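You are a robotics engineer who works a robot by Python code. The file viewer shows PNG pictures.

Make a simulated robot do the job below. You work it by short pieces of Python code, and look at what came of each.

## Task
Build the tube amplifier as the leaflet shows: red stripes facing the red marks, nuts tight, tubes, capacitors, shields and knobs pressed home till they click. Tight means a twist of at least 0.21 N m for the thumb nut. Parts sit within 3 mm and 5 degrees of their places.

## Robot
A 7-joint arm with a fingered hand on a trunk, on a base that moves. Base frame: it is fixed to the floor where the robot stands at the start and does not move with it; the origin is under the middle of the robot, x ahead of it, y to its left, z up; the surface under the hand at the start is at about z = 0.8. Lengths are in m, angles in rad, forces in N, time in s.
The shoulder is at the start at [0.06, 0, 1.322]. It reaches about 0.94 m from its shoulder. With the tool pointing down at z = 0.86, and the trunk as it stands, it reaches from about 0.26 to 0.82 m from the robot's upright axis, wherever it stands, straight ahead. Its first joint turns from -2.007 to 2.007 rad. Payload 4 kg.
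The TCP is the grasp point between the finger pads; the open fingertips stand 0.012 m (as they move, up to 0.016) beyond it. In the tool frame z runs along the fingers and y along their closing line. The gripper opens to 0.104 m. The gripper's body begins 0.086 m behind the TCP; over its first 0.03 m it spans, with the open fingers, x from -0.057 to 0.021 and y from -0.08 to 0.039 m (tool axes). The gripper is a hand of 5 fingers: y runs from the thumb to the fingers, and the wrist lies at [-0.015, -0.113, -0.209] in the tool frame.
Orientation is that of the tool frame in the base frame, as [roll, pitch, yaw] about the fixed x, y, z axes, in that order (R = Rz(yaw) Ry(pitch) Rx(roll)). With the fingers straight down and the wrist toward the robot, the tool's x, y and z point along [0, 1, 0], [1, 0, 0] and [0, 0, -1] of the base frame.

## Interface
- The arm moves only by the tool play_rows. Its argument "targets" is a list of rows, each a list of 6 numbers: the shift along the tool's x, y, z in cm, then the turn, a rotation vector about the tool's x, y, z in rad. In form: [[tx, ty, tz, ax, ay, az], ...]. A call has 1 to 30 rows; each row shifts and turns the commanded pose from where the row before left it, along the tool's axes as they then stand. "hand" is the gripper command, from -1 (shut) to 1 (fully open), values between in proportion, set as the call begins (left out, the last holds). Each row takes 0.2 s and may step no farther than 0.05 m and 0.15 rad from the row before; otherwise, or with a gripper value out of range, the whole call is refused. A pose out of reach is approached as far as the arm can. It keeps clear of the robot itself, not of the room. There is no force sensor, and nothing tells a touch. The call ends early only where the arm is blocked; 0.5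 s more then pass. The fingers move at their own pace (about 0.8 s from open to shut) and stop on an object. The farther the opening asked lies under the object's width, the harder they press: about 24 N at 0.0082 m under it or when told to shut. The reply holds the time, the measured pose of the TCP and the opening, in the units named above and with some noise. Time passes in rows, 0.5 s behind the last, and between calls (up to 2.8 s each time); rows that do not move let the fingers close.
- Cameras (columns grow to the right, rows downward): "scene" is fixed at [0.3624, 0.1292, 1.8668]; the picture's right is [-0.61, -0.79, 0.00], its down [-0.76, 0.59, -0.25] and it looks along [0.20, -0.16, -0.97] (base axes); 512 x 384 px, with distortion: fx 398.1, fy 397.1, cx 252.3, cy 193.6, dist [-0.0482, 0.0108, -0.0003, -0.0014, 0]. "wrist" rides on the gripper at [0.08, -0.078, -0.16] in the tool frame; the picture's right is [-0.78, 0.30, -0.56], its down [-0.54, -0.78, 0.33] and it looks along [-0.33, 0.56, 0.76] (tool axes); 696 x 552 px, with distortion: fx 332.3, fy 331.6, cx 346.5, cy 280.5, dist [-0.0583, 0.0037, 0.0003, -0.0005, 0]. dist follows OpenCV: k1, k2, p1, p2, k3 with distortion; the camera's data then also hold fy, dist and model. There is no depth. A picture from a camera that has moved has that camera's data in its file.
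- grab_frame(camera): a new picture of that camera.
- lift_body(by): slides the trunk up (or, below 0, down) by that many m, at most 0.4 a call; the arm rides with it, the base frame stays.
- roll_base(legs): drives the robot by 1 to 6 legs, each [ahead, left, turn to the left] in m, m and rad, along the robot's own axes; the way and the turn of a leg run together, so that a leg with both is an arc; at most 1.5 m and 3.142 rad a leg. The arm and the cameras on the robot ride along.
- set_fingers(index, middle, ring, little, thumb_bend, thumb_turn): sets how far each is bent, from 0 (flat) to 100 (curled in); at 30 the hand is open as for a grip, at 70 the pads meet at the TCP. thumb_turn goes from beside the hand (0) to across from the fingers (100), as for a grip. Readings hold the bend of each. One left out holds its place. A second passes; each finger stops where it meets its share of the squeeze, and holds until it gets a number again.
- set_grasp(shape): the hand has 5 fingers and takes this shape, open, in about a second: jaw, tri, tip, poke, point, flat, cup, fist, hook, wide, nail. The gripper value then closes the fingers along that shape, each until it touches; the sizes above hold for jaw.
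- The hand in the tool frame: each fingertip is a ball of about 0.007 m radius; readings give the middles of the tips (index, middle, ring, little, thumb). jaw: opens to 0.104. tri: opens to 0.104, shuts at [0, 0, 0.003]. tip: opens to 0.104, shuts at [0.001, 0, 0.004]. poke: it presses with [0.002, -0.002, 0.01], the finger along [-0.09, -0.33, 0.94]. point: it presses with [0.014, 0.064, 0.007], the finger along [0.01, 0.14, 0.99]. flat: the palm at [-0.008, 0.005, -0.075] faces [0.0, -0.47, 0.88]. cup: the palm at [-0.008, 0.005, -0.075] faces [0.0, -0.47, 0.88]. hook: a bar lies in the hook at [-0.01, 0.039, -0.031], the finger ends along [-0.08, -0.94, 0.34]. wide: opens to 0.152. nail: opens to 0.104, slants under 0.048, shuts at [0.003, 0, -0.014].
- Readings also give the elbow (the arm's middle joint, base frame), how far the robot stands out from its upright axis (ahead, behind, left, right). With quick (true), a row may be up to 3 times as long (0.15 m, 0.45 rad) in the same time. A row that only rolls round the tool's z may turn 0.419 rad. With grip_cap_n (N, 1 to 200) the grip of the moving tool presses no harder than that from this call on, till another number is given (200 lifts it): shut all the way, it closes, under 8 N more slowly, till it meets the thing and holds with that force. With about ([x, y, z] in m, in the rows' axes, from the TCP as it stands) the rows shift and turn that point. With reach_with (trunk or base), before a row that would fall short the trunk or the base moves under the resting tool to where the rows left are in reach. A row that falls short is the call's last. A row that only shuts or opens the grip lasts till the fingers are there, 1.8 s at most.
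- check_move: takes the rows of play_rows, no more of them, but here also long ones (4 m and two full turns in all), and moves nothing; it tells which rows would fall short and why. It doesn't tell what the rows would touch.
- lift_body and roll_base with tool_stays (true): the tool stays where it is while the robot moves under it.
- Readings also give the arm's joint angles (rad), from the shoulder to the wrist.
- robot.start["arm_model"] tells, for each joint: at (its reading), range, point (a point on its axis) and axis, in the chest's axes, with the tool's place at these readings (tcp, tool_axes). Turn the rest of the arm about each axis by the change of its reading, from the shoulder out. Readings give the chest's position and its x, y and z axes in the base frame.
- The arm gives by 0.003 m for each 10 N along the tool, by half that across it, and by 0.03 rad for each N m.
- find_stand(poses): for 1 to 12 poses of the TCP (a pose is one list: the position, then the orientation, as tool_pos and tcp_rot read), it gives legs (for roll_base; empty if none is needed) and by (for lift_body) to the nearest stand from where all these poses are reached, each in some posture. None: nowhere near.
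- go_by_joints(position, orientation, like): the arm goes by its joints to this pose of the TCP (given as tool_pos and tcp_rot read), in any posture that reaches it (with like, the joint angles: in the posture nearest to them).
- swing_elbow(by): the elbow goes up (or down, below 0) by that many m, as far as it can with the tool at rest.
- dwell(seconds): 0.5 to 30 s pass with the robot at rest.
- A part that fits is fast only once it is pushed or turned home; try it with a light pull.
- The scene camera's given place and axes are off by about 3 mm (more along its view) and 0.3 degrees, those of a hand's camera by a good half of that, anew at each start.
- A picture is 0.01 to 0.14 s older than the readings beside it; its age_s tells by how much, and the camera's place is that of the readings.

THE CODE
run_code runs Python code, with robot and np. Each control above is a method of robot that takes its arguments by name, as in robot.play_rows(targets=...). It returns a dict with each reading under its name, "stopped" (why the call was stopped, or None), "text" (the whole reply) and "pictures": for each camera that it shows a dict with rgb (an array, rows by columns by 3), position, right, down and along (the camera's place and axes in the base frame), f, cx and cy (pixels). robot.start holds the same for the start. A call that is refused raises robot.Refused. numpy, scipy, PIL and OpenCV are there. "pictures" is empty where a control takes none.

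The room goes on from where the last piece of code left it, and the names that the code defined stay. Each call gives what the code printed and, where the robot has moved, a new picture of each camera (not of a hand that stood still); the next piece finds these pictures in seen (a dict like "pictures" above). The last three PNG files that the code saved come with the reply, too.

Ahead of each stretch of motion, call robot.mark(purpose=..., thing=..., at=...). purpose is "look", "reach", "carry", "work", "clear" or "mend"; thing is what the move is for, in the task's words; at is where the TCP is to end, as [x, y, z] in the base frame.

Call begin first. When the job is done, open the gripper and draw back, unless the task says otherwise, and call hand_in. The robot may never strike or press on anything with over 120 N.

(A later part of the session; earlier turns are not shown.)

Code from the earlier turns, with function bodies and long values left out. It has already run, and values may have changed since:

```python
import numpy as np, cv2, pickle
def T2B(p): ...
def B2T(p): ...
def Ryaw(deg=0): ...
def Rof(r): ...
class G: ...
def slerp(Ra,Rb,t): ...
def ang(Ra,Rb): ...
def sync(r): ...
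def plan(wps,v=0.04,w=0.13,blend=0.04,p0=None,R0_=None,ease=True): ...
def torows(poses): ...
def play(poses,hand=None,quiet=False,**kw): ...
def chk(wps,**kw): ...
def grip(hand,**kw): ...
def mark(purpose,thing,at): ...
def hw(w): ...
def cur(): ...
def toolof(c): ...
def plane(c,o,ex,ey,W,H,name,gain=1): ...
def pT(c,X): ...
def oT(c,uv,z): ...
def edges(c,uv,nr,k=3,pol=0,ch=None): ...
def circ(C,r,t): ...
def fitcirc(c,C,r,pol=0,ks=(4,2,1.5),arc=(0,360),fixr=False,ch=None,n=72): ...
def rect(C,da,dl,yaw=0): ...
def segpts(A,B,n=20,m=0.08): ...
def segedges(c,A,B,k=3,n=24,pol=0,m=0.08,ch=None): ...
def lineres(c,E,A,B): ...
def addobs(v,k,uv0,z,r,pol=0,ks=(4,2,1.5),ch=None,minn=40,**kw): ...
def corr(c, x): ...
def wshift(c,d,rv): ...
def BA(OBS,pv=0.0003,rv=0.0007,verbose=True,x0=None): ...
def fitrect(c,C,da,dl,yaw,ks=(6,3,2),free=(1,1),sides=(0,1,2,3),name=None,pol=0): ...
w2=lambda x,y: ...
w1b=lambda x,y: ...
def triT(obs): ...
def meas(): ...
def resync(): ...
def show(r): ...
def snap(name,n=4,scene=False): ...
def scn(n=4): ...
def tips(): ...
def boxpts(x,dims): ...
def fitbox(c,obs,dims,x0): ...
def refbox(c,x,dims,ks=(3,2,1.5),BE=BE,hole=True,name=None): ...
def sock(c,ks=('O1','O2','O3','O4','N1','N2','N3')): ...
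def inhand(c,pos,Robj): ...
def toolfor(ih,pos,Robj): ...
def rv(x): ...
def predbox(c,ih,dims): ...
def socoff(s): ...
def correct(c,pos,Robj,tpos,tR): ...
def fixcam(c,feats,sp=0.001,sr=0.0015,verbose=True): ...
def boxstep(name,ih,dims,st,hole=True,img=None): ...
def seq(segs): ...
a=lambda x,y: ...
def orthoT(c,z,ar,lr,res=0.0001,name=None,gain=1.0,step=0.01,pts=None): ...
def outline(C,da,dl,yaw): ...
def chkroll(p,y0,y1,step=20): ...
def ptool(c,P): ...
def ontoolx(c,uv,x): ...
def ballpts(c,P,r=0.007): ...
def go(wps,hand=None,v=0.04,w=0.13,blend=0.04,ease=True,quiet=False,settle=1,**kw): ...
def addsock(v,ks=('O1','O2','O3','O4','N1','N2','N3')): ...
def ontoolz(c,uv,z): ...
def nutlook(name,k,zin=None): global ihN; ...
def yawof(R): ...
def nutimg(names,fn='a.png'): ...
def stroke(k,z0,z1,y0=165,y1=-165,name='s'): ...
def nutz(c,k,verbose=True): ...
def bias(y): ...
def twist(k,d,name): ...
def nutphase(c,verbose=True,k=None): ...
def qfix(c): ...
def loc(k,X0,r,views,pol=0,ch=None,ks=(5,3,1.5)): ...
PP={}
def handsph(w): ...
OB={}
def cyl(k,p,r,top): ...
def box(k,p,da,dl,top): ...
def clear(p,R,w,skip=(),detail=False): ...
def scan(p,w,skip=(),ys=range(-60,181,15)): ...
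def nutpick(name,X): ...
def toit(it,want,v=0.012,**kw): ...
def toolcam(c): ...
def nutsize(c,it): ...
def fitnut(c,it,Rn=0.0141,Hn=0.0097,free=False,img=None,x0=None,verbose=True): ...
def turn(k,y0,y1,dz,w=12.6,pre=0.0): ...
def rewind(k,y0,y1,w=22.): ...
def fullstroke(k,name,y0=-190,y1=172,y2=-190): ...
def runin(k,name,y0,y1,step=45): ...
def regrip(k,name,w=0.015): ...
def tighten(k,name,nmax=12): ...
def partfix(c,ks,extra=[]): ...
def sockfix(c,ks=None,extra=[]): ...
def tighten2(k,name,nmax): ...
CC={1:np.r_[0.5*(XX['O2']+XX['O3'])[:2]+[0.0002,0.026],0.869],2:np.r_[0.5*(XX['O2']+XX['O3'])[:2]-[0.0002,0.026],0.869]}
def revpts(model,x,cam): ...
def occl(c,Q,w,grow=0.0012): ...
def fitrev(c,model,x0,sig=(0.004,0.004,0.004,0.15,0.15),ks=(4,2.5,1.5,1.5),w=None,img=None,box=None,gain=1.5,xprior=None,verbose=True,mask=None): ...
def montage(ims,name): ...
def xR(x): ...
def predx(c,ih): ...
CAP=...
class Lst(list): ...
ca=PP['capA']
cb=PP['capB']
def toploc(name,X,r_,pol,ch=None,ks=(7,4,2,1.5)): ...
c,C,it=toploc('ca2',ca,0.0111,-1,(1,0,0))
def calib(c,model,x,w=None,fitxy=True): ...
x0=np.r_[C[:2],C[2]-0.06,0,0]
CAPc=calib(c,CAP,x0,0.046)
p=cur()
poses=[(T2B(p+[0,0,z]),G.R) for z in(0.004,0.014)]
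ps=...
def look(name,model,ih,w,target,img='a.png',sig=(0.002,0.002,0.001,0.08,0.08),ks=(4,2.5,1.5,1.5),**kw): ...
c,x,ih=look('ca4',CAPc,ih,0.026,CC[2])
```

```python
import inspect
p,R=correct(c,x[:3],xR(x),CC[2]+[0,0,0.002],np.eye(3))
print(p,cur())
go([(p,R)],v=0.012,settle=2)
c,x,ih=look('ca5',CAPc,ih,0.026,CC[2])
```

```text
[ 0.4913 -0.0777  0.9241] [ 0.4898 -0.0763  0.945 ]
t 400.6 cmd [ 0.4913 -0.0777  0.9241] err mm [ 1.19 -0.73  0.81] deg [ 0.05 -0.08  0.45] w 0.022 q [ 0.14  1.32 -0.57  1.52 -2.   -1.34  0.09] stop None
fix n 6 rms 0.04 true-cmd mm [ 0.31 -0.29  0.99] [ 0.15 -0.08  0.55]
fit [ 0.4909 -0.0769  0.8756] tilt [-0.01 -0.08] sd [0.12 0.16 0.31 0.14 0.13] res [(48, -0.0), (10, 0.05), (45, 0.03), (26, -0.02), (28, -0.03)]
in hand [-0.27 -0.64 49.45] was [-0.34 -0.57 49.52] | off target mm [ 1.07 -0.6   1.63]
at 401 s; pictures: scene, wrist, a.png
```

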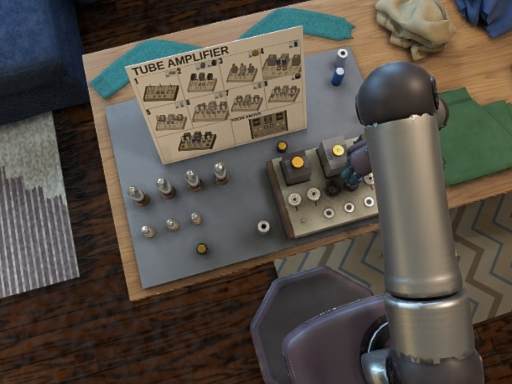

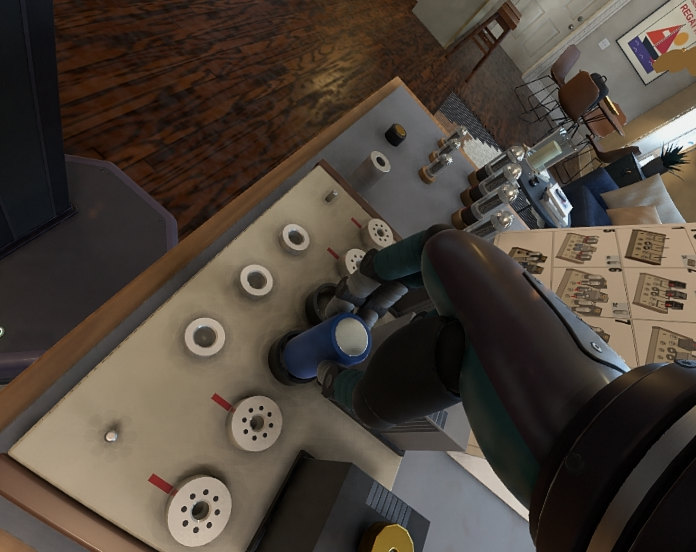

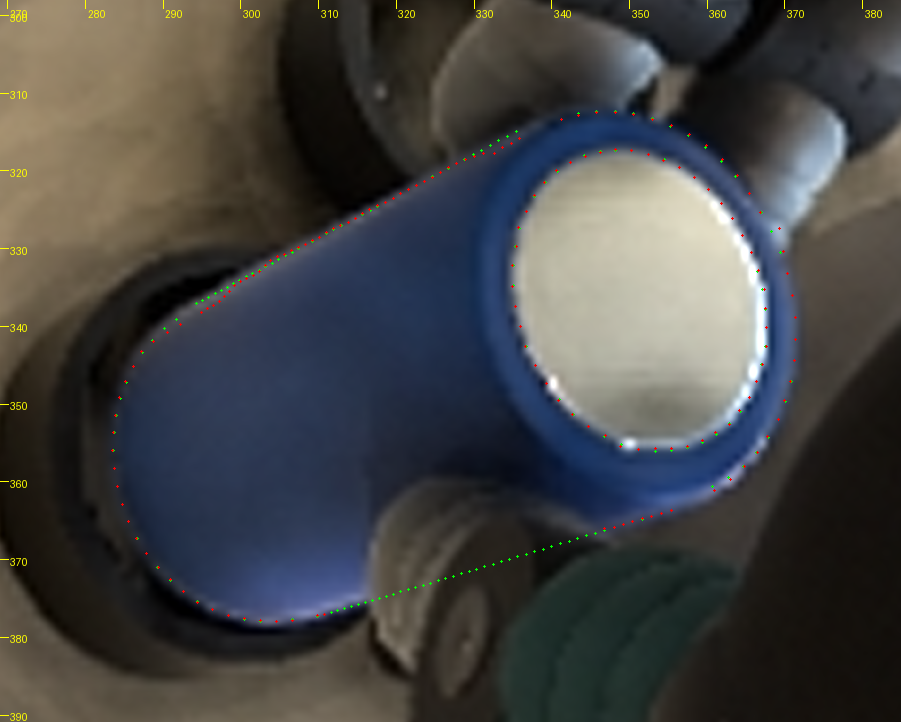

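```python
p,R=correct(c,x[:3],xR(x),CC[2]+[0,0,0.001],np.eye(3))
go([(p,R)],v=0.003,settle=1)
c,x,ih=look('ca6',CAPc,ih,0.026,CC[2])
```

```text
t 401.2 cmd [ 0.4903 -0.0771  0.9234] err mm [ 1.87 -0.98  0.22] deg [ 0.14 -0.17  0.45] w 0.0219 q [ 0.13  1.32 -0.57  1.52 -2.   -1.33  0.08] stop None
fix n 6 rms 0.04 true-cmd mm [ 0.78 -0.16  0.24] [ 0.16 -0.17  0.54]
fit [ 0.4902 -0.0761  0.8741] tilt [0.36 0.09] sd [0.12 0.17 0.31 0.14 0.13] res [(48, 0.0), (10, 0.16), (45, 0.01), (26, -0.05), (28, -0.01)]
in hand [-0.15 -0.61 49.55] was [-0.27 -0.64 49.45] | off target mm [0.42 0.14 0.15]
at 401 s; pictures: scene, wrist, a.png
```

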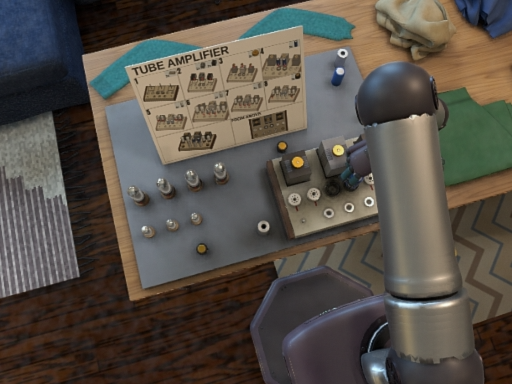

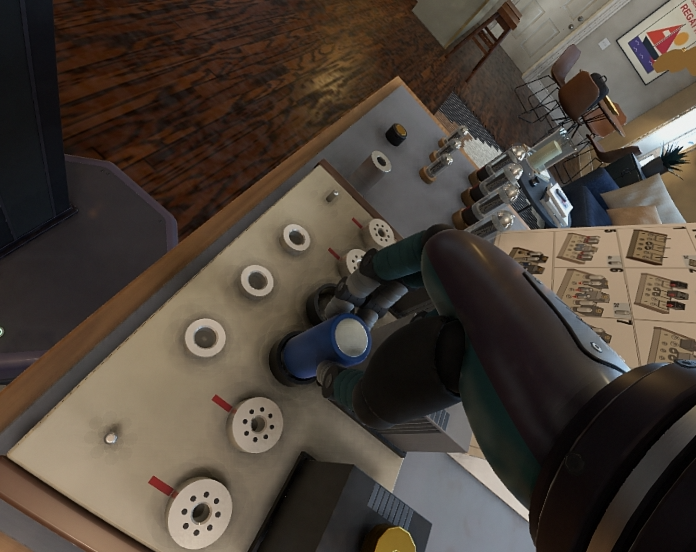

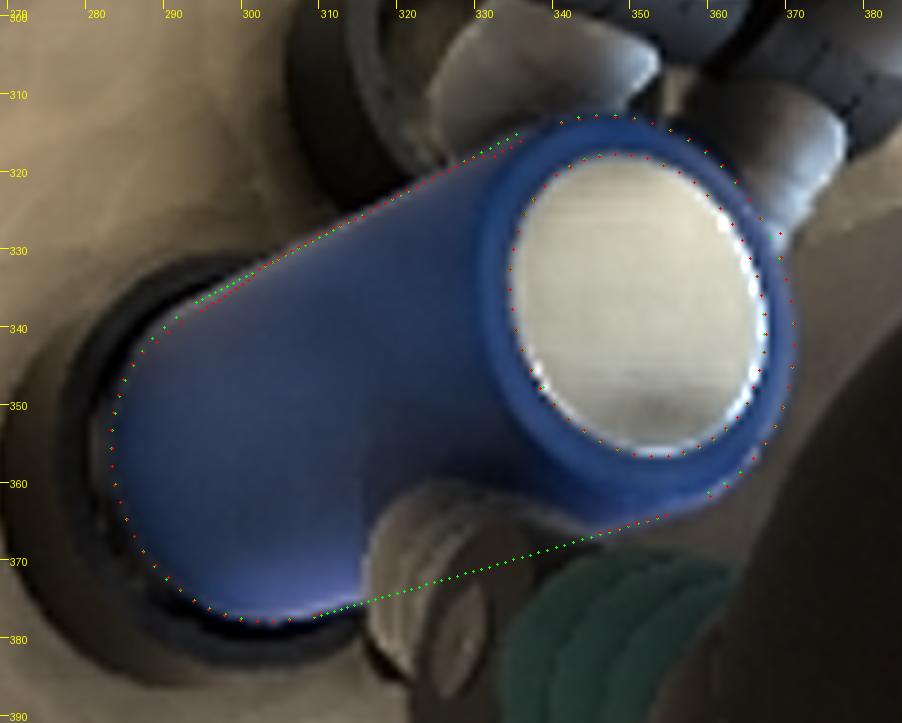

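```python
mark('work','capacitor',[0.49,-0.0772,0.908])
go([(cur()+[-0.0003,-0.0001,-0.011],None)],v=0.004,settle=1)
CAPt=[CAPc[0],['sil',0.022,0.056,CAPc[1][3],CAPc[1][4]],CAPc[3]]
c,x,ih=look('ca7',CAPt,ih,0.026,CC[2])
```

```text
t 402.6 cmd [ 0.49   -0.0772  0.9124] err mm [ 1.29  0.24 -0.7 ] deg [ 0.09 -0.14  0.43] w 0.0229 q [ 0.14  1.35 -0.56  1.51 -1.99 -1.32  0.08] stop None
fix n 6 rms 0.03 true-cmd mm [0.41 0.06 0.15] [ 0.16 -0.15  0.56]
fit [ 0.4899 -0.0748  0.8627] tilt [1.94 0.32] sd [0.35 0.71 0.45 0.49 0.27] res [(48, -0.03), (6, 0.03), (28, 0.1), (28, 0.04)]
in hand [-0.7   0.47 49.95] was [-0.15 -0.61 49.55] | off target mm [  0.07   1.46 -11.31]
at 403 s; pictures: scene, wrist, a.png
```

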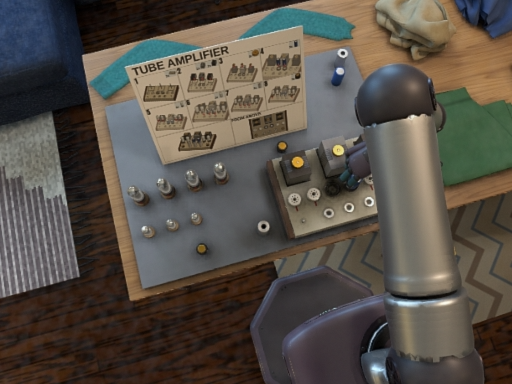

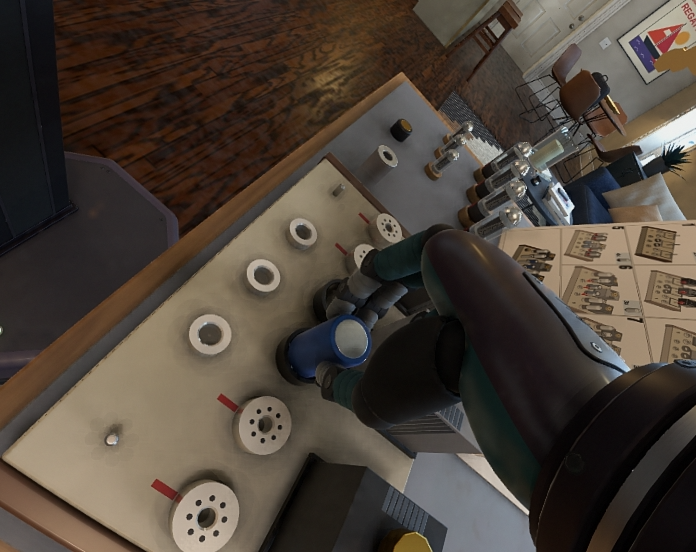

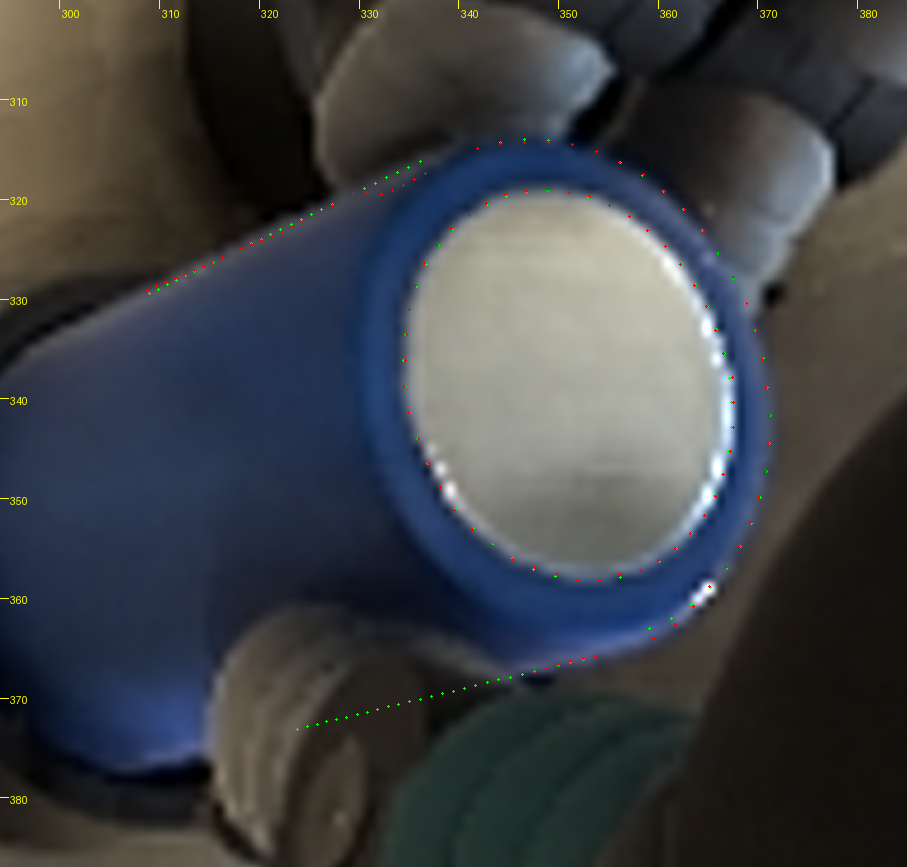

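```python
def topz(name,xy,r_,pol,ch,z0):
    """height of a top disc known to lie on the vertical through xy"""
    c=sockfix(snap(name,3))
    f=fitcirc(c,np.r_[xy[:2],z0],r_,pol,ks=(4,2,1.5),ch=ch)
    cam=B2T(c['position']);d=f['C']-cam
    t=((np.array(xy[:2])-cam[:2])@d[:2])/(d[:2]@d[:2]);P=cam+t*d
    tp=B2T(c['tool'][0])
    print('top',np.round(P,4),'r',round(f['r']*t,5),'n',f['n'],'tool z',round(tp[2],4),'cmd z',round(cur()[2],4),'give mm',round((tp[2]-cur()[2])*1e3,2),'top-tool',round((P[2]-tp[2])*1e3,2))
    return c,P
c,P=topz('ca7b',CC[2],0.01107,-1,(1,0,0),0.9227)
for i in range(3):
    go([(cur()+[0,0,-0.003],None)],v=0.003,settle=0,ease=False,quiet=True)
    c,P=topz('ca8%d'%i,CC[2],0.01107,-1,(1,0,0),P[2]-0.002)
```

```text
fix n 6 rms 0.03 true-cmd mm [0.41 0.06 0.15] [ 0.16 -0.15  0.56]
top [ 0.4903 -0.0766  0.9224] r 0.0112 n 72 tool z 0.9126 cmd z 0.9124 give mm 0.15 top-tool 9.79
fix n 6 rms 0.02 true-cmd mm [0.43 0.21 1.01] [ 0.12 -0.22  0.55]
top [ 0.4903 -0.0766  0.9205] r 0.01119 n 72 tool z 0.9104 cmd z 0.9094 give mm 1.01 top-tool 10.04
fix n 6 rms 0.02 true-cmd mm [0.64 0.37 2.88] [ 0.16 -0.19  0.58]
top [ 0.4904 -0.0767  0.9199] r 0.01117 n 72 tool z 0.9093 cmd z 0.9064 give mm 2.88 top-tool 10.6
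fix n 6 rms 0.03 true-cmd mm [0.38 0.26 4.75] [ 0.08 -0.34  0.57]
top [ 0.4898 -0.0763  0.9195] r 0.0111 n 72 tool z 0.9082 cmd z 0.9034 give mm 4.75 top-tool 11.27
at 404 s; pictures: scene, wrist
```

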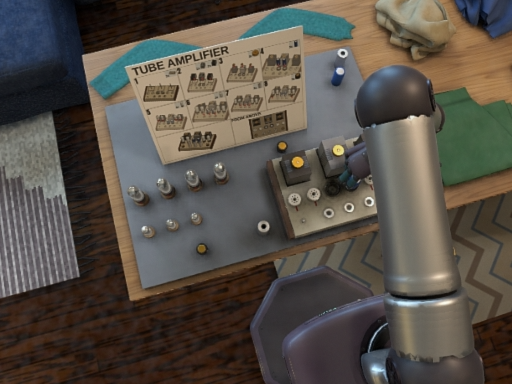

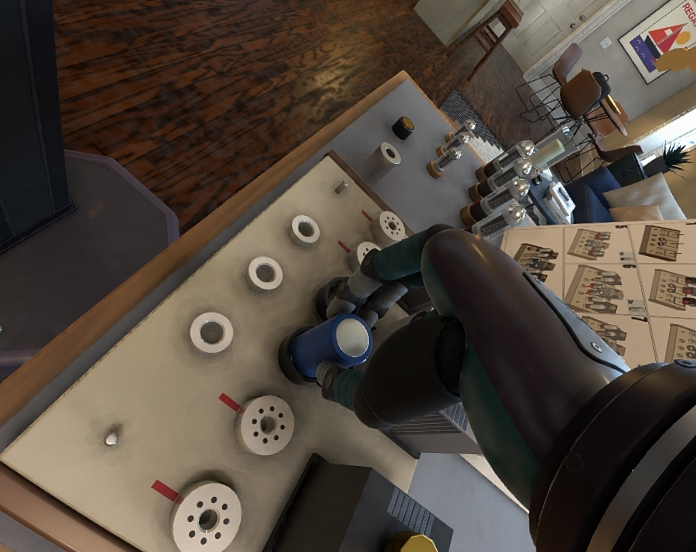

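```python
for i in range(2):
    go([(cur()+[0,0,-0.003],None)],v=0.003,settle=0,ease=False,quiet=True)
    c,P=topz('ca9%d'%i,CC[2],0.01107,-1,(1,0,0),P[2]-0.001)
print(G.r['opening'] if 'opening' in G.r else G.r.keys())
```

```text
fix n 6 rms 0.04 true-cmd mm [0.87 0.07 7.02] [ 0.22 -0.15  0.57]
top [ 0.49   -0.0764  0.9195] r 0.01104 n 72 tool z 0.9075 cmd z 0.9004 give mm 7.02 top-tool 12.01
fix n 5 rms 0.03 true-cmd mm [0.9  0.08 9.19] [ 0.29 -0.31  0.55]
top [ 0.4899 -0.0763  0.9195] r 0.01106 n 72 tool z 0.9066 cmd z 0.8974 give mm 9.19 top-tool 12.91
dict_keys(['stopped', 'text', 'clock', 'tool_pos', 'tcp_rot', 'gripper_width', 'shape', 'bend', 'fingertips', 'joint angles', 'elbow', "joints allow a turn about the tool's z of", 'trunk travel left (down, up)', 'robot x, y, heading', 'stands out', 'chest position', 'chest axes', 'pictures'])
at 405 s; pictures: scene, wrist
```

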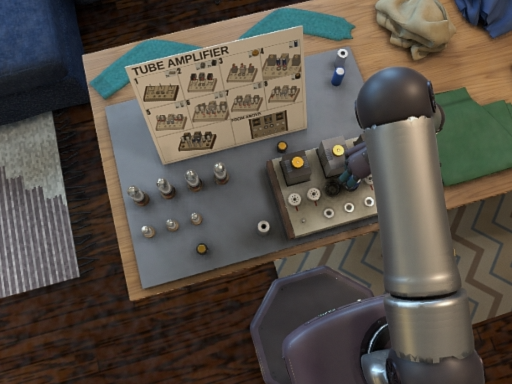

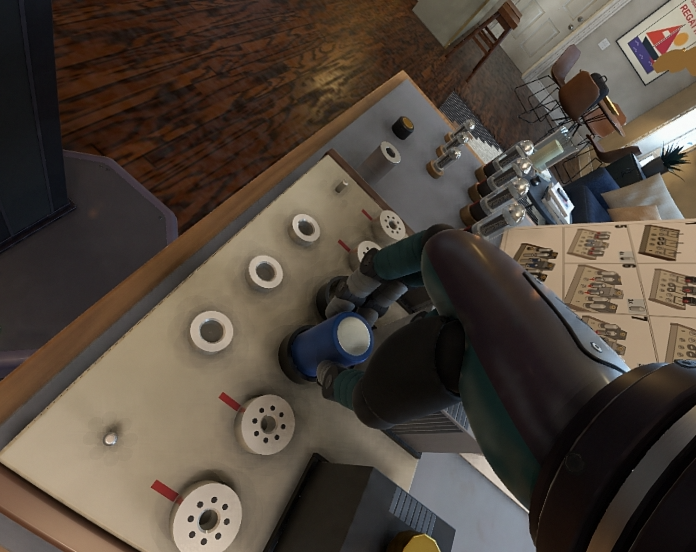

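```python
go([(np.r_[cur()[:2],0.9125],None)],v=0.005,settle=0,ease=False,quiet=True)
c,P=topz('ca10',CC[2],0.01107,-1,(1,0,0),P[2])
```

```text
fix n 6 rms 0.05 true-cmd mm [0.79 0.35 1.52] [ 0.18 -0.25  0.55]
top [ 0.4904 -0.0767  0.9229] r 0.01119 n 33 tool z 0.914 cmd z 0.9125 give mm 1.52 top-tool 8.84
at 407 s; pictures: scene, wrist
```

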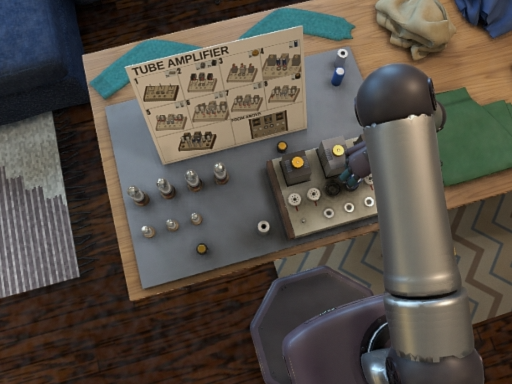

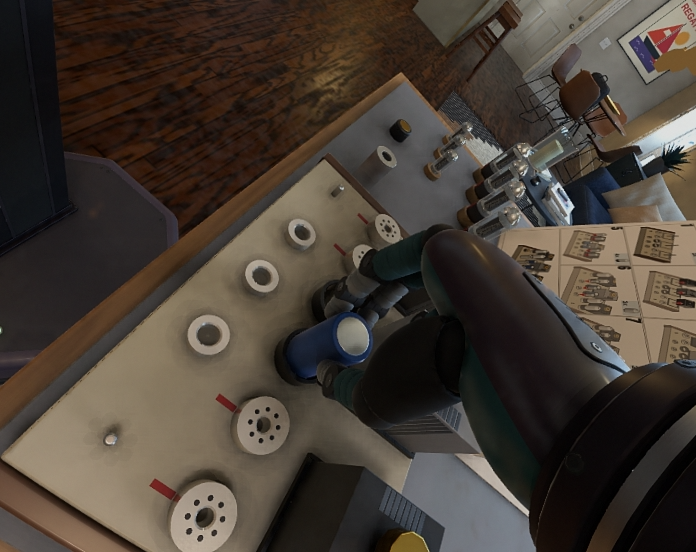

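```python
c,P=topz('ca11',CC[2],0.01107,-1,(1,0,0),0.925)
c,P=topz('ca11',CC[2],0.01107,-1,(1,0,0),P[2])
print(G.r['gripper_width'])
```

```text
fix n 6 rms 0.05 true-cmd mm [0.79 0.35 1.52] [ 0.18 -0.25  0.55]
top [ 0.4896 -0.0761  0.9266] r 0.01091 n 72 tool z 0.914 cmd z 0.9125 give mm 1.52 top-tool 12.58
fix n 6 rms 0.05 true-cmd mm [0.79 0.35 1.52] [ 0.18 -0.25  0.55]
top [ 0.4896 -0.0761  0.9266] r 0.01091 n 72 tool z 0.914 cmd z 0.9125 give mm 1.52 top-tool 12.58
0.0214
at 407 s; pictures: none, as the robot has not moved
```

```python
mark('mend','capacitor',[0.49,-0.0772,0.905])
p0=cur()
go([(p0+[0,0,0.008],None)],v=0.006,settle=0,ease=False,quiet=True)
go([(np.r_[p0[:2],0.9085],None)],v=0.005,settle=0,ease=False,quiet=True)
c,P=topz('ca12',CC[2],0.01107,-1,(1,0,0),0.9215)
for i in range(4):
    go([(cur()+[0,0,-0.002],None)],v=0.003,settle=0,ease=False,quiet=True)
    c,P=topz('ca13%d'%i,CC[2],0.01107,-1,(1,0,0),P[2]-0.0005)
```

```text
fix n 6 rms 0.04 true-cmd mm [ 0.91 -0.35  1.61] [ 0.18 -0.2   0.55]
top [ 0.4901 -0.0765  0.922 ] r 0.01102 n 72 tool z 0.9101 cmd z 0.9085 give mm 1.61 top-tool 11.89
fix n 6 rms 0.02 true-cmd mm [ 0.97 -0.27  2.18] [ 0.18 -0.23  0.56]
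top [ 0.4901 -0.0765  0.9209] r 0.01099 n 72 tool z 0.9087 cmd z 0.9065 give mm 2.18 top-tool 12.2
fix n 6 rms 0.03 true-cmd mm [ 0.83 -0.25  2.96] [ 0.15 -0.2   0.57]
top [ 0.4899 -0.0763  0.9196] r 0.01106 n 72 tool z 0.9075 cmd z 0.9045 give mm 2.96 top-tool 12.12
fix n 6 rms 0.03 true-cmd mm [ 0.94 -0.23  4.59] [ 0.16 -0.21  0.59]
top [ 0.4899 -0.0763  0.9195] r 0.01106 n 72 tool z 0.9071 cmd z 0.9025 give mm 4.59 top-tool 12.44
fix n 6 rms 0.03 true-cmd mm [ 0.69 -0.12  5.99] [ 0.17 -0.27  0.61]
top [ 0.4899 -0.0763  0.9195] r 0.01108 n 72 tool z 0.9065 cmd z 0.9005 give mm 5.99 top-tool 13.0
at 411 s; pictures: scene, wrist
```

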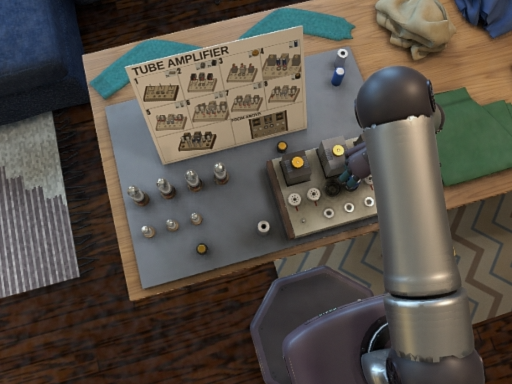

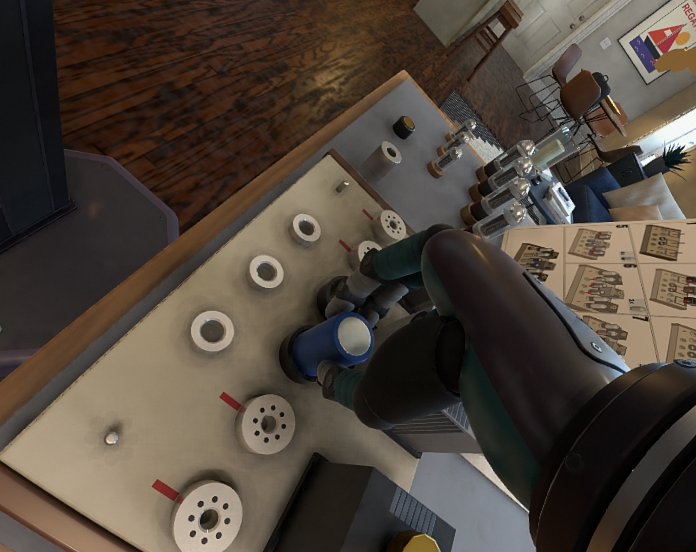

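```python
mark('work','capacitor',[0.49,-0.0772,0.907])
for z in (0.9050,0.9068):
    go([(np.r_[cur()[:2],z],None)],v=0.005,settle=0,ease=False,quiet=True)
    c,P=topz('ca14',CC[2],0.01107,-1,(1,0,0),P[2])
```

```text
fix n 6 rms 0.02 true-cmd mm [ 0.99 -0.44  1.86] [ 0.21 -0.19  0.64]
top [ 0.4899 -0.0763  0.9194] r 0.01108 n 72 tool z 0.9069 cmd z 0.905 give mm 1.86 top-tool 12.58
fix n 6 rms 0.03 true-cmd mm [ 0.93 -0.39  0.62] [ 0.11 -0.16  0.6 ]
top [ 0.4899 -0.0763  0.9196] r 0.01106 n 72 tool z 0.9074 cmd z 0.9068 give mm 0.62 top-tool 12.15
at 412 s; pictures: scene, wrist
```

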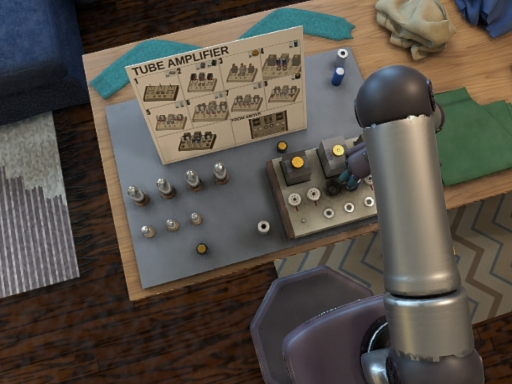

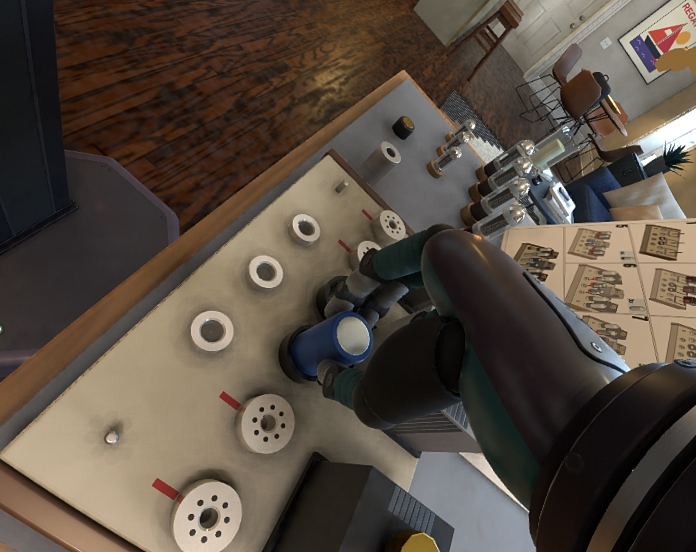

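```python
go([(np.r_[cur()[:2],0.9083],None)],v=0.005,settle=0,ease=False,quiet=True)
c,P=topz('ca15',CC[2],0.01107,-1,(1,0,0),P[2])
```

```text
fix n 6 rms 0.04 true-cmd mm [ 0.69 -0.28 -0.58] [ 0.11 -0.17  0.59]
top [ 0.4899 -0.0763  0.9196] r 0.01106 n 72 tool z 0.9077 cmd z 0.9083 give mm -0.58 top-tool 11.84
at 413 s; pictures: scene, wrist
```

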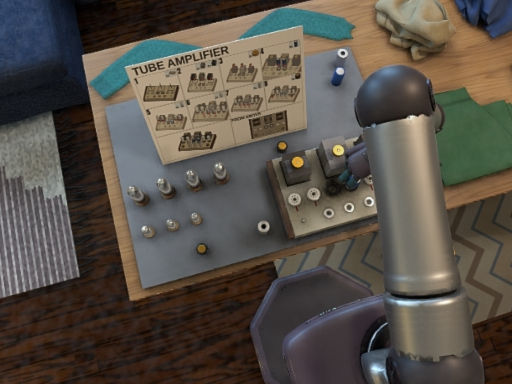

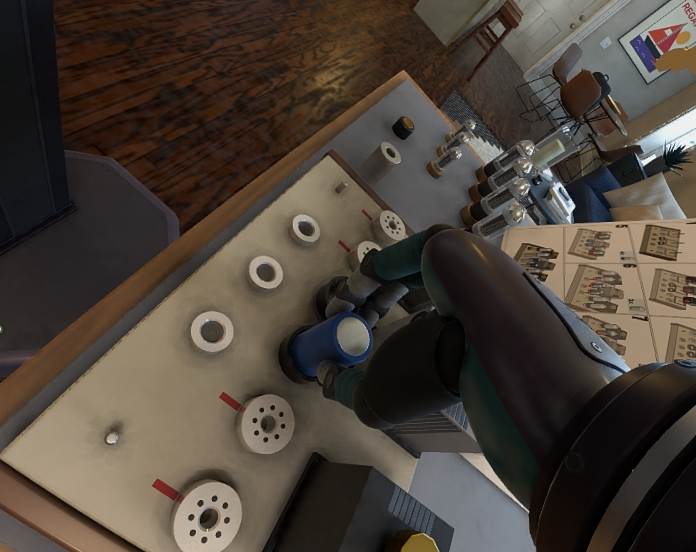

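```python
cyl('C2',CC[2],0.015,0.9195)
print(OB.keys())
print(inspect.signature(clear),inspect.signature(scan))
for w in (0.04,0.05):
    print(w,clear(cur(),G.R,w,['C2']), clear(np.r_[PP['capB'][:2],0.8575],Ryaw(22),w,['capB']), clear(np.r_[CC[1][:2],0.907],Ryaw(47),w,[]))
p0=cur()
wps=[(np.r_[p0[:2],0.985],None),(np.r_[0.60,-0.11,1.02],Ryaw(70)),(np.r_[0.78,-0.155,0.98],Ryaw(28)),(np.r_[PP['capB'][:2],0.90],Ryaw(22))]
print(chk(wps))
```

```text
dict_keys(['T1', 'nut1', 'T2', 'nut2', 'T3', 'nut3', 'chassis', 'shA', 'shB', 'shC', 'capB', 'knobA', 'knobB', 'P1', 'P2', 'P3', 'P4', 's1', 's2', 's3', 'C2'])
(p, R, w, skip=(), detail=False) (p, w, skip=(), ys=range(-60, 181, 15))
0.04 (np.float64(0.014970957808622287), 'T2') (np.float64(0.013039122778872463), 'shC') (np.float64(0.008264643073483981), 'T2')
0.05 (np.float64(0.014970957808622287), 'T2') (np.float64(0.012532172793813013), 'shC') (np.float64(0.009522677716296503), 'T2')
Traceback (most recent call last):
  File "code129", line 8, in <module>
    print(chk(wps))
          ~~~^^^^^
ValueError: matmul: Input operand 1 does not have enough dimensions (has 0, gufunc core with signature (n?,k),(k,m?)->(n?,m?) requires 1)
at 413 s; pictures: none, as the robot has not moved
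```

```python
p0=cur()
wps=[(np.r_[p0[:2],0.985],G.R.copy()),(np.r_[0.60,-0.11,1.02],Ryaw(70)),(np.r_[0.78,-0.155,0.98],Ryaw(28)),(np.r_[PP['capB'][:2],0.895],Ryaw(22))]
print(chk(wps))
mark('clear','capacitor',np.r_[p0[:2],0.985])
grip(hw(0.048))
c,P=topz('ca16',CC[2],0.01107,-1,(1,0,0),P[2])
mark('reach','capacitor',np.r_[PP['capB'][:2],0.8575])
go(wps,settle=2)
c,C,it=toploc('cb1',PP['capB'],0.0111,-1,(1,0,0))
```

```text
every row is in reach
fingertips at the last pose, as now bent (base frame): [[0.718, -0.441, 0.892], [0.717, -0.459, 0.893], [0.695, -0.476, 0.961], [0.693, -0.488, 0.966], [0.682, -0.452, 0.894]]
None
t 414.0 cmd [ 0.49   -0.0772  0.9083] err mm [ 2.51 -0.19  2.52] deg [ 0.13 -0.23  0.44] w 0.0478 q [ 0.14  1.35 -0.56  1.5  -1.99 -1.32  0.08] stop None
fix n 6 rms 0.05 true-cmd mm [ 1.08 -0.03  1.15] [ 0.15 -0.21  0.55]
top [ 0.4898 -0.0763  0.9195] r 0.01104 n 72 tool z 0.9095 cmd z 0.9083 give mm 1.15 top-tool 10.03
t 418.2 cmd [ 0.8135 -0.1612  0.895 ] err mm [0.63 1.05 0.62] deg [ 0.31 -0.14  0.33] w 0.0478 q [ 0.26  1.7  -0.67  0.52 -1.58 -0.85  1.66] stop None
top [ 0.8129 -0.1619  0.8681] 0.0111 72 in tool [-1.3054 -2.003  27.489 ]
at 418 s; pictures: scene, wrist
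```

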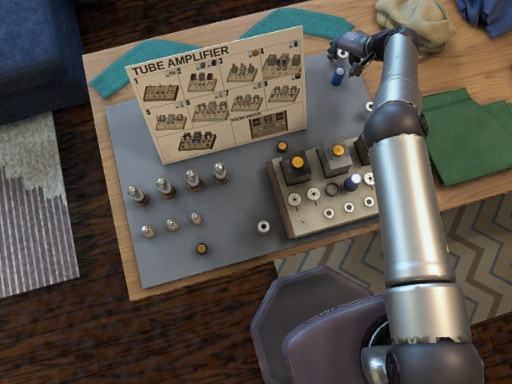

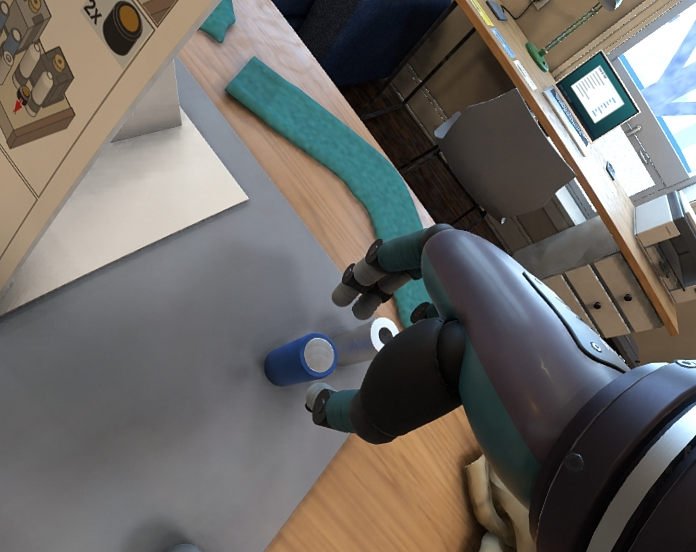

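```python
toit(it,[0.0005,0.001,-0.0105],settle=2)
c,C,it=toploc('cb2',C,0.0111,-1,(1,0,0))
x=np.r_[C[:2],C[2]-0.06,0,0]
x=fitrev(c,CAPc,x,sig=(0.002,0.002,0.001,0.08,0.08),w=0.048,img='a.png')
```

```text
t 419.7 cmd [ 0.8114 -0.164   0.857 ] err mm [1.5  1.14 0.67] deg [ 0.31 -0.12  0.33] w 0.0478 q [ 0.32  1.82 -0.69  0.35 -1.59 -0.82  1.72] stop None
top [ 0.8137 -0.1622  0.8681] 0.0111 72 in tool [  0.3809   0.9908 -10.4366]
fit [ 0.8133 -0.1619  0.8087] tilt [0.   0.01] sd [0.16 0.09 0.3  0.1  0.16] res [(48, -0.06), (45, 0.06), (45, 0.01), (26, -0.08), (28, -0.06)]
at 420 s; pictures: scene, wrist, a.png
```

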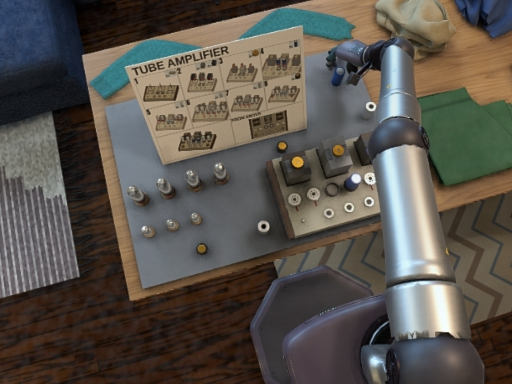

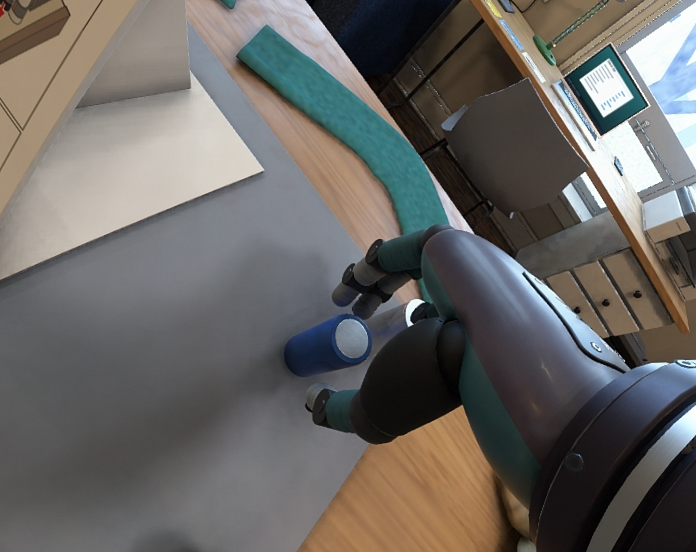

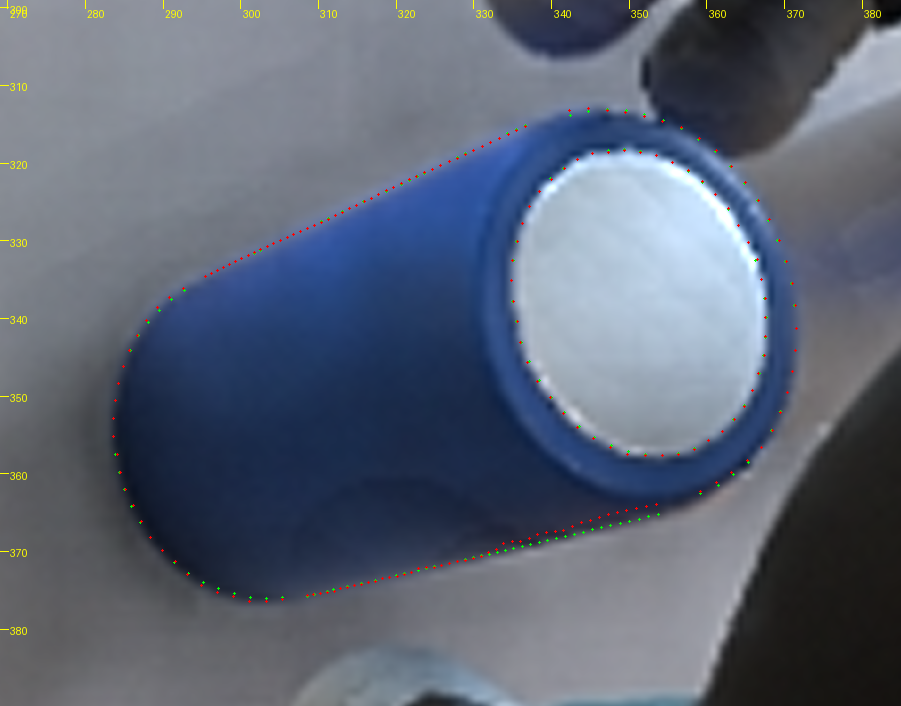

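```python
ih=inhand(c,x[:3],xR(x))
grip(hw(0.015))
del OB['capB']
mark('carry','capacitor',np.r_[CC[1][:2],0.908])
go([(cur()+[-0.003,0.001,0.03],None)],v=0.02,settle=0,ease=False)
c=snap('cb3',3);x=fitrev(c,CAPc,predx(c,ih),sig=(0.002,0.002,0.001,0.08,0.08),w=0.026,img='a.png');ih=inhand(c,x[:3],xR(x));print(ih[0]*1e3)
```

```text
t 421.2 cmd [ 0.8114 -0.164   0.857 ] err mm [1.54 1.14 0.49] deg [ 0.32 -0.14  0.32] w 0.0201 q [ 0.32  1.82 -0.69  0.35 -1.59 -0.82  1.72] stop None
t 422.2 cmd [ 0.8084 -0.163   0.887 ] err mm [2.64 1.11 0.09] deg [ 0.41 -0.17  0.39] w 0.0194 q [ 0.26  1.71 -0.67  0.52 -1.56 -0.84  1.64] stop None
fit [ 0.8107 -0.1613  0.8385] tilt [0.21 0.01] sd [0.18 0.09 0.33 0.11 0.15] res [(48, 0.02), (6, 0.04), (45, 0.01), (26, -0.1), (28, 0.05)]
[ 0.4222 -0.3929 48.5858]
at 422 s; pictures: scene, wrist, a.png
```

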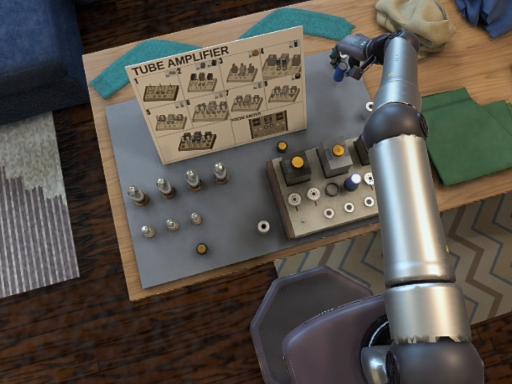

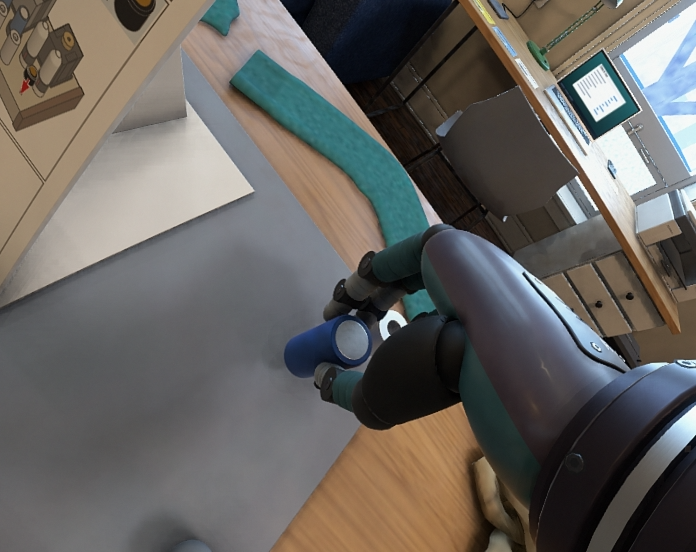

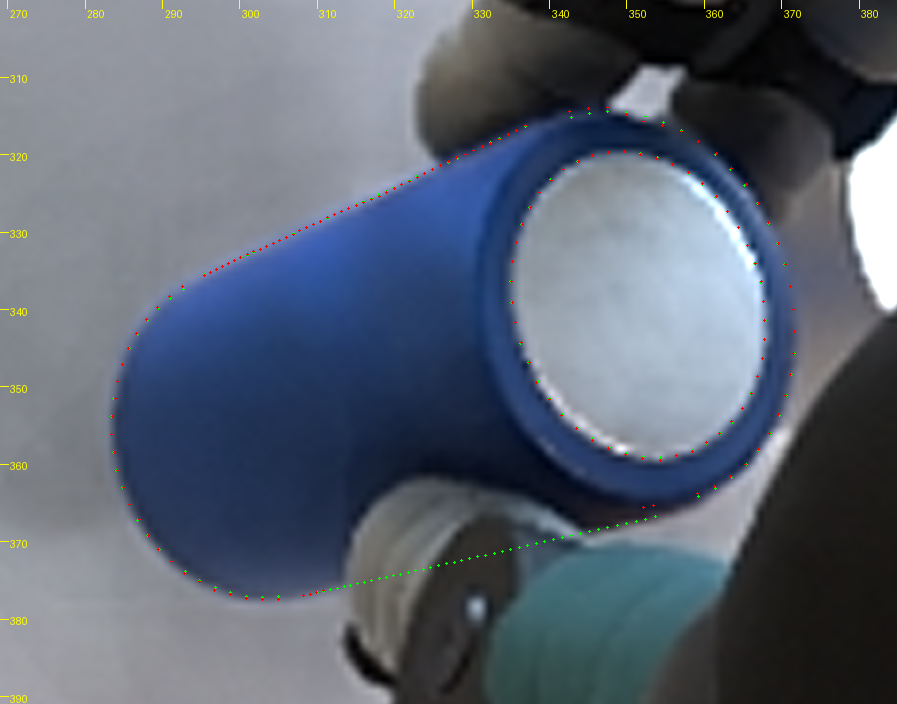

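```python
R47=Ryaw(47)
pt=B2T(T2B(CC[1]+[0,0,0.010])-R47@ih[0])
wps=[(np.r_[0.79,-0.155,0.975],Ryaw(26)),(np.r_[0.66,-0.10,1.018],Ryaw(38)),(np.r_[pt[0]+0.005,pt[1]-0.002,1.018],R47),(np.r_[pt[:2],0.97],R47),(pt,R47)]
print(clear(pt,R47,0.022))
go(wps,settle=2,blend=0.03)
c,x,ih=look('cb4',CAPc,ih,0.026,CC[1])
```

```text
(np.float64(0.009596189588122877), 'T2')
t 425.7 cmd [ 0.4908 -0.0243  0.9326] err mm [ 1.06 -0.55 -0.31] deg [ 0.28 -0.13  0.26] w 0.0198 q [ 0.07  1.18 -0.49  1.98 -1.27 -1.07  0.27] stop None
fix n 6 rms 0.05 true-cmd mm [ 0.19 -0.37 -0.44] [ 0.31 -0.12  0.37]
fit [ 0.4911 -0.0254  0.8841] tilt [-0.5  -1.16] sd [0.19 0.08 0.33 0.1  0.16] res [(48, -0.02), (6, 0.7), (45, -0.03), (26, -0.07), (28, 0.0)]
in hand [-0.73 -0.71 48.  ] was [ 0.42 -0.39 48.59] | off target mm [ 0.92 -1.13 10.15]
at 426 s; pictures: scene, wrist, a.png
```

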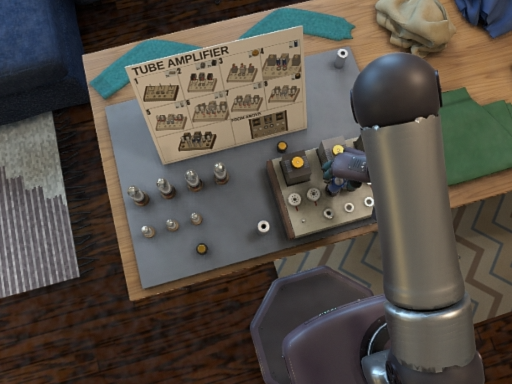

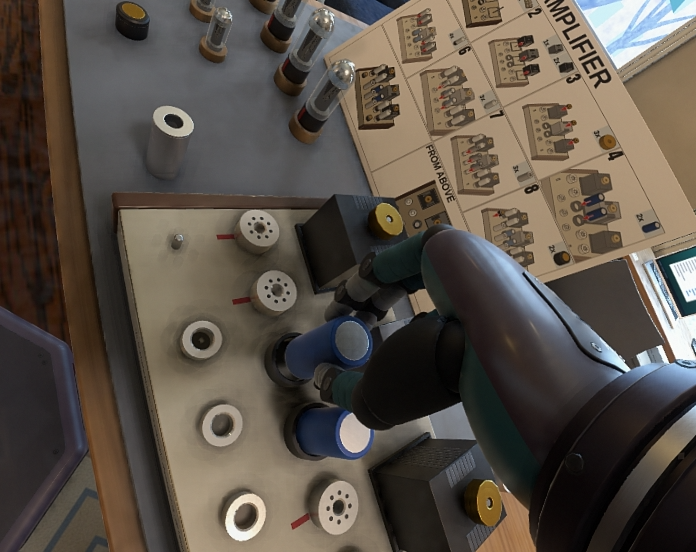

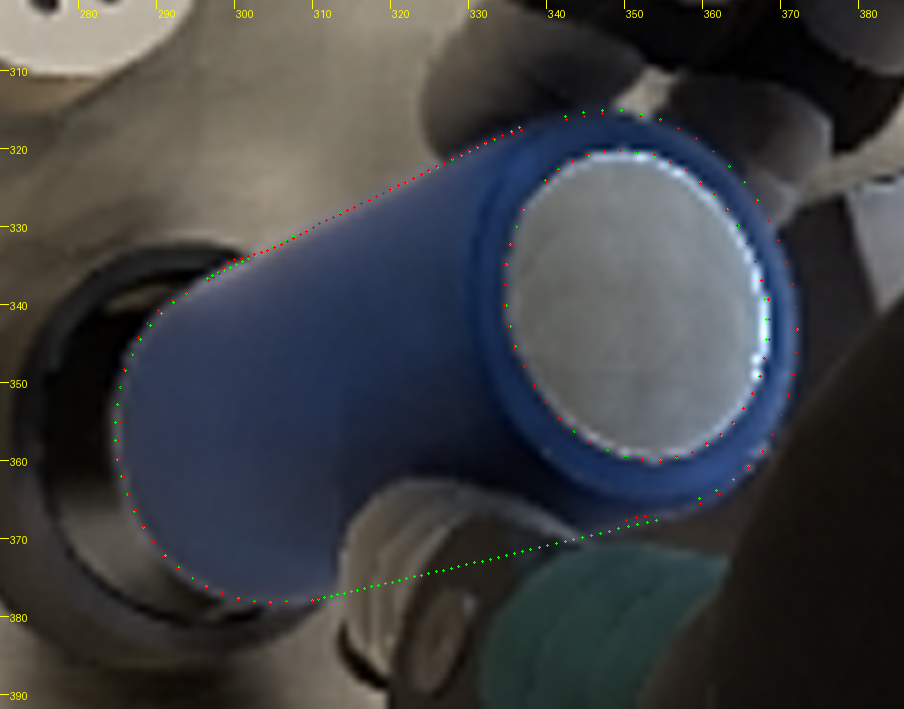

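```python
p,R=correct(c,x[:3],xR(x),CC[1]+[0,0,0.001],np.eye(3))
go([(p+[0,0,0.003],R),(p,R)],v=0.005,settle=1,blend=0.002)
c,x,ih=look('cb5',CAPc,ih,0.026,CC[1])
```

```text
t 427.0 cmd [ 0.4908 -0.0236  0.9234] err mm [ 1.76 -1.43  1.14] deg [ 0.06 -0.14  0.18] w 0.0197 q [ 0.07  1.2  -0.48  1.96 -1.28 -1.06  0.3 ] stop None
fix n 6 rms 0.04 true-cmd mm [ 1.11 -0.25  1.04] [ 0.11 -0.15  0.34]
fit [ 0.4911 -0.0243  0.8764] tilt [-0.19  0.14] sd [0.18 0.09 0.33 0.1  0.16] res [(48, -0.0), (6, 0.55), (45, 0.03), (26, 0.01), (28, 0.01)]
in hand [-0.67 -0.76 48.07] was [-0.73 -0.71 48.  ] | off target mm [ 0.87 -0.04  2.41]
at 427 s; pictures: scene, wrist, a.png
```

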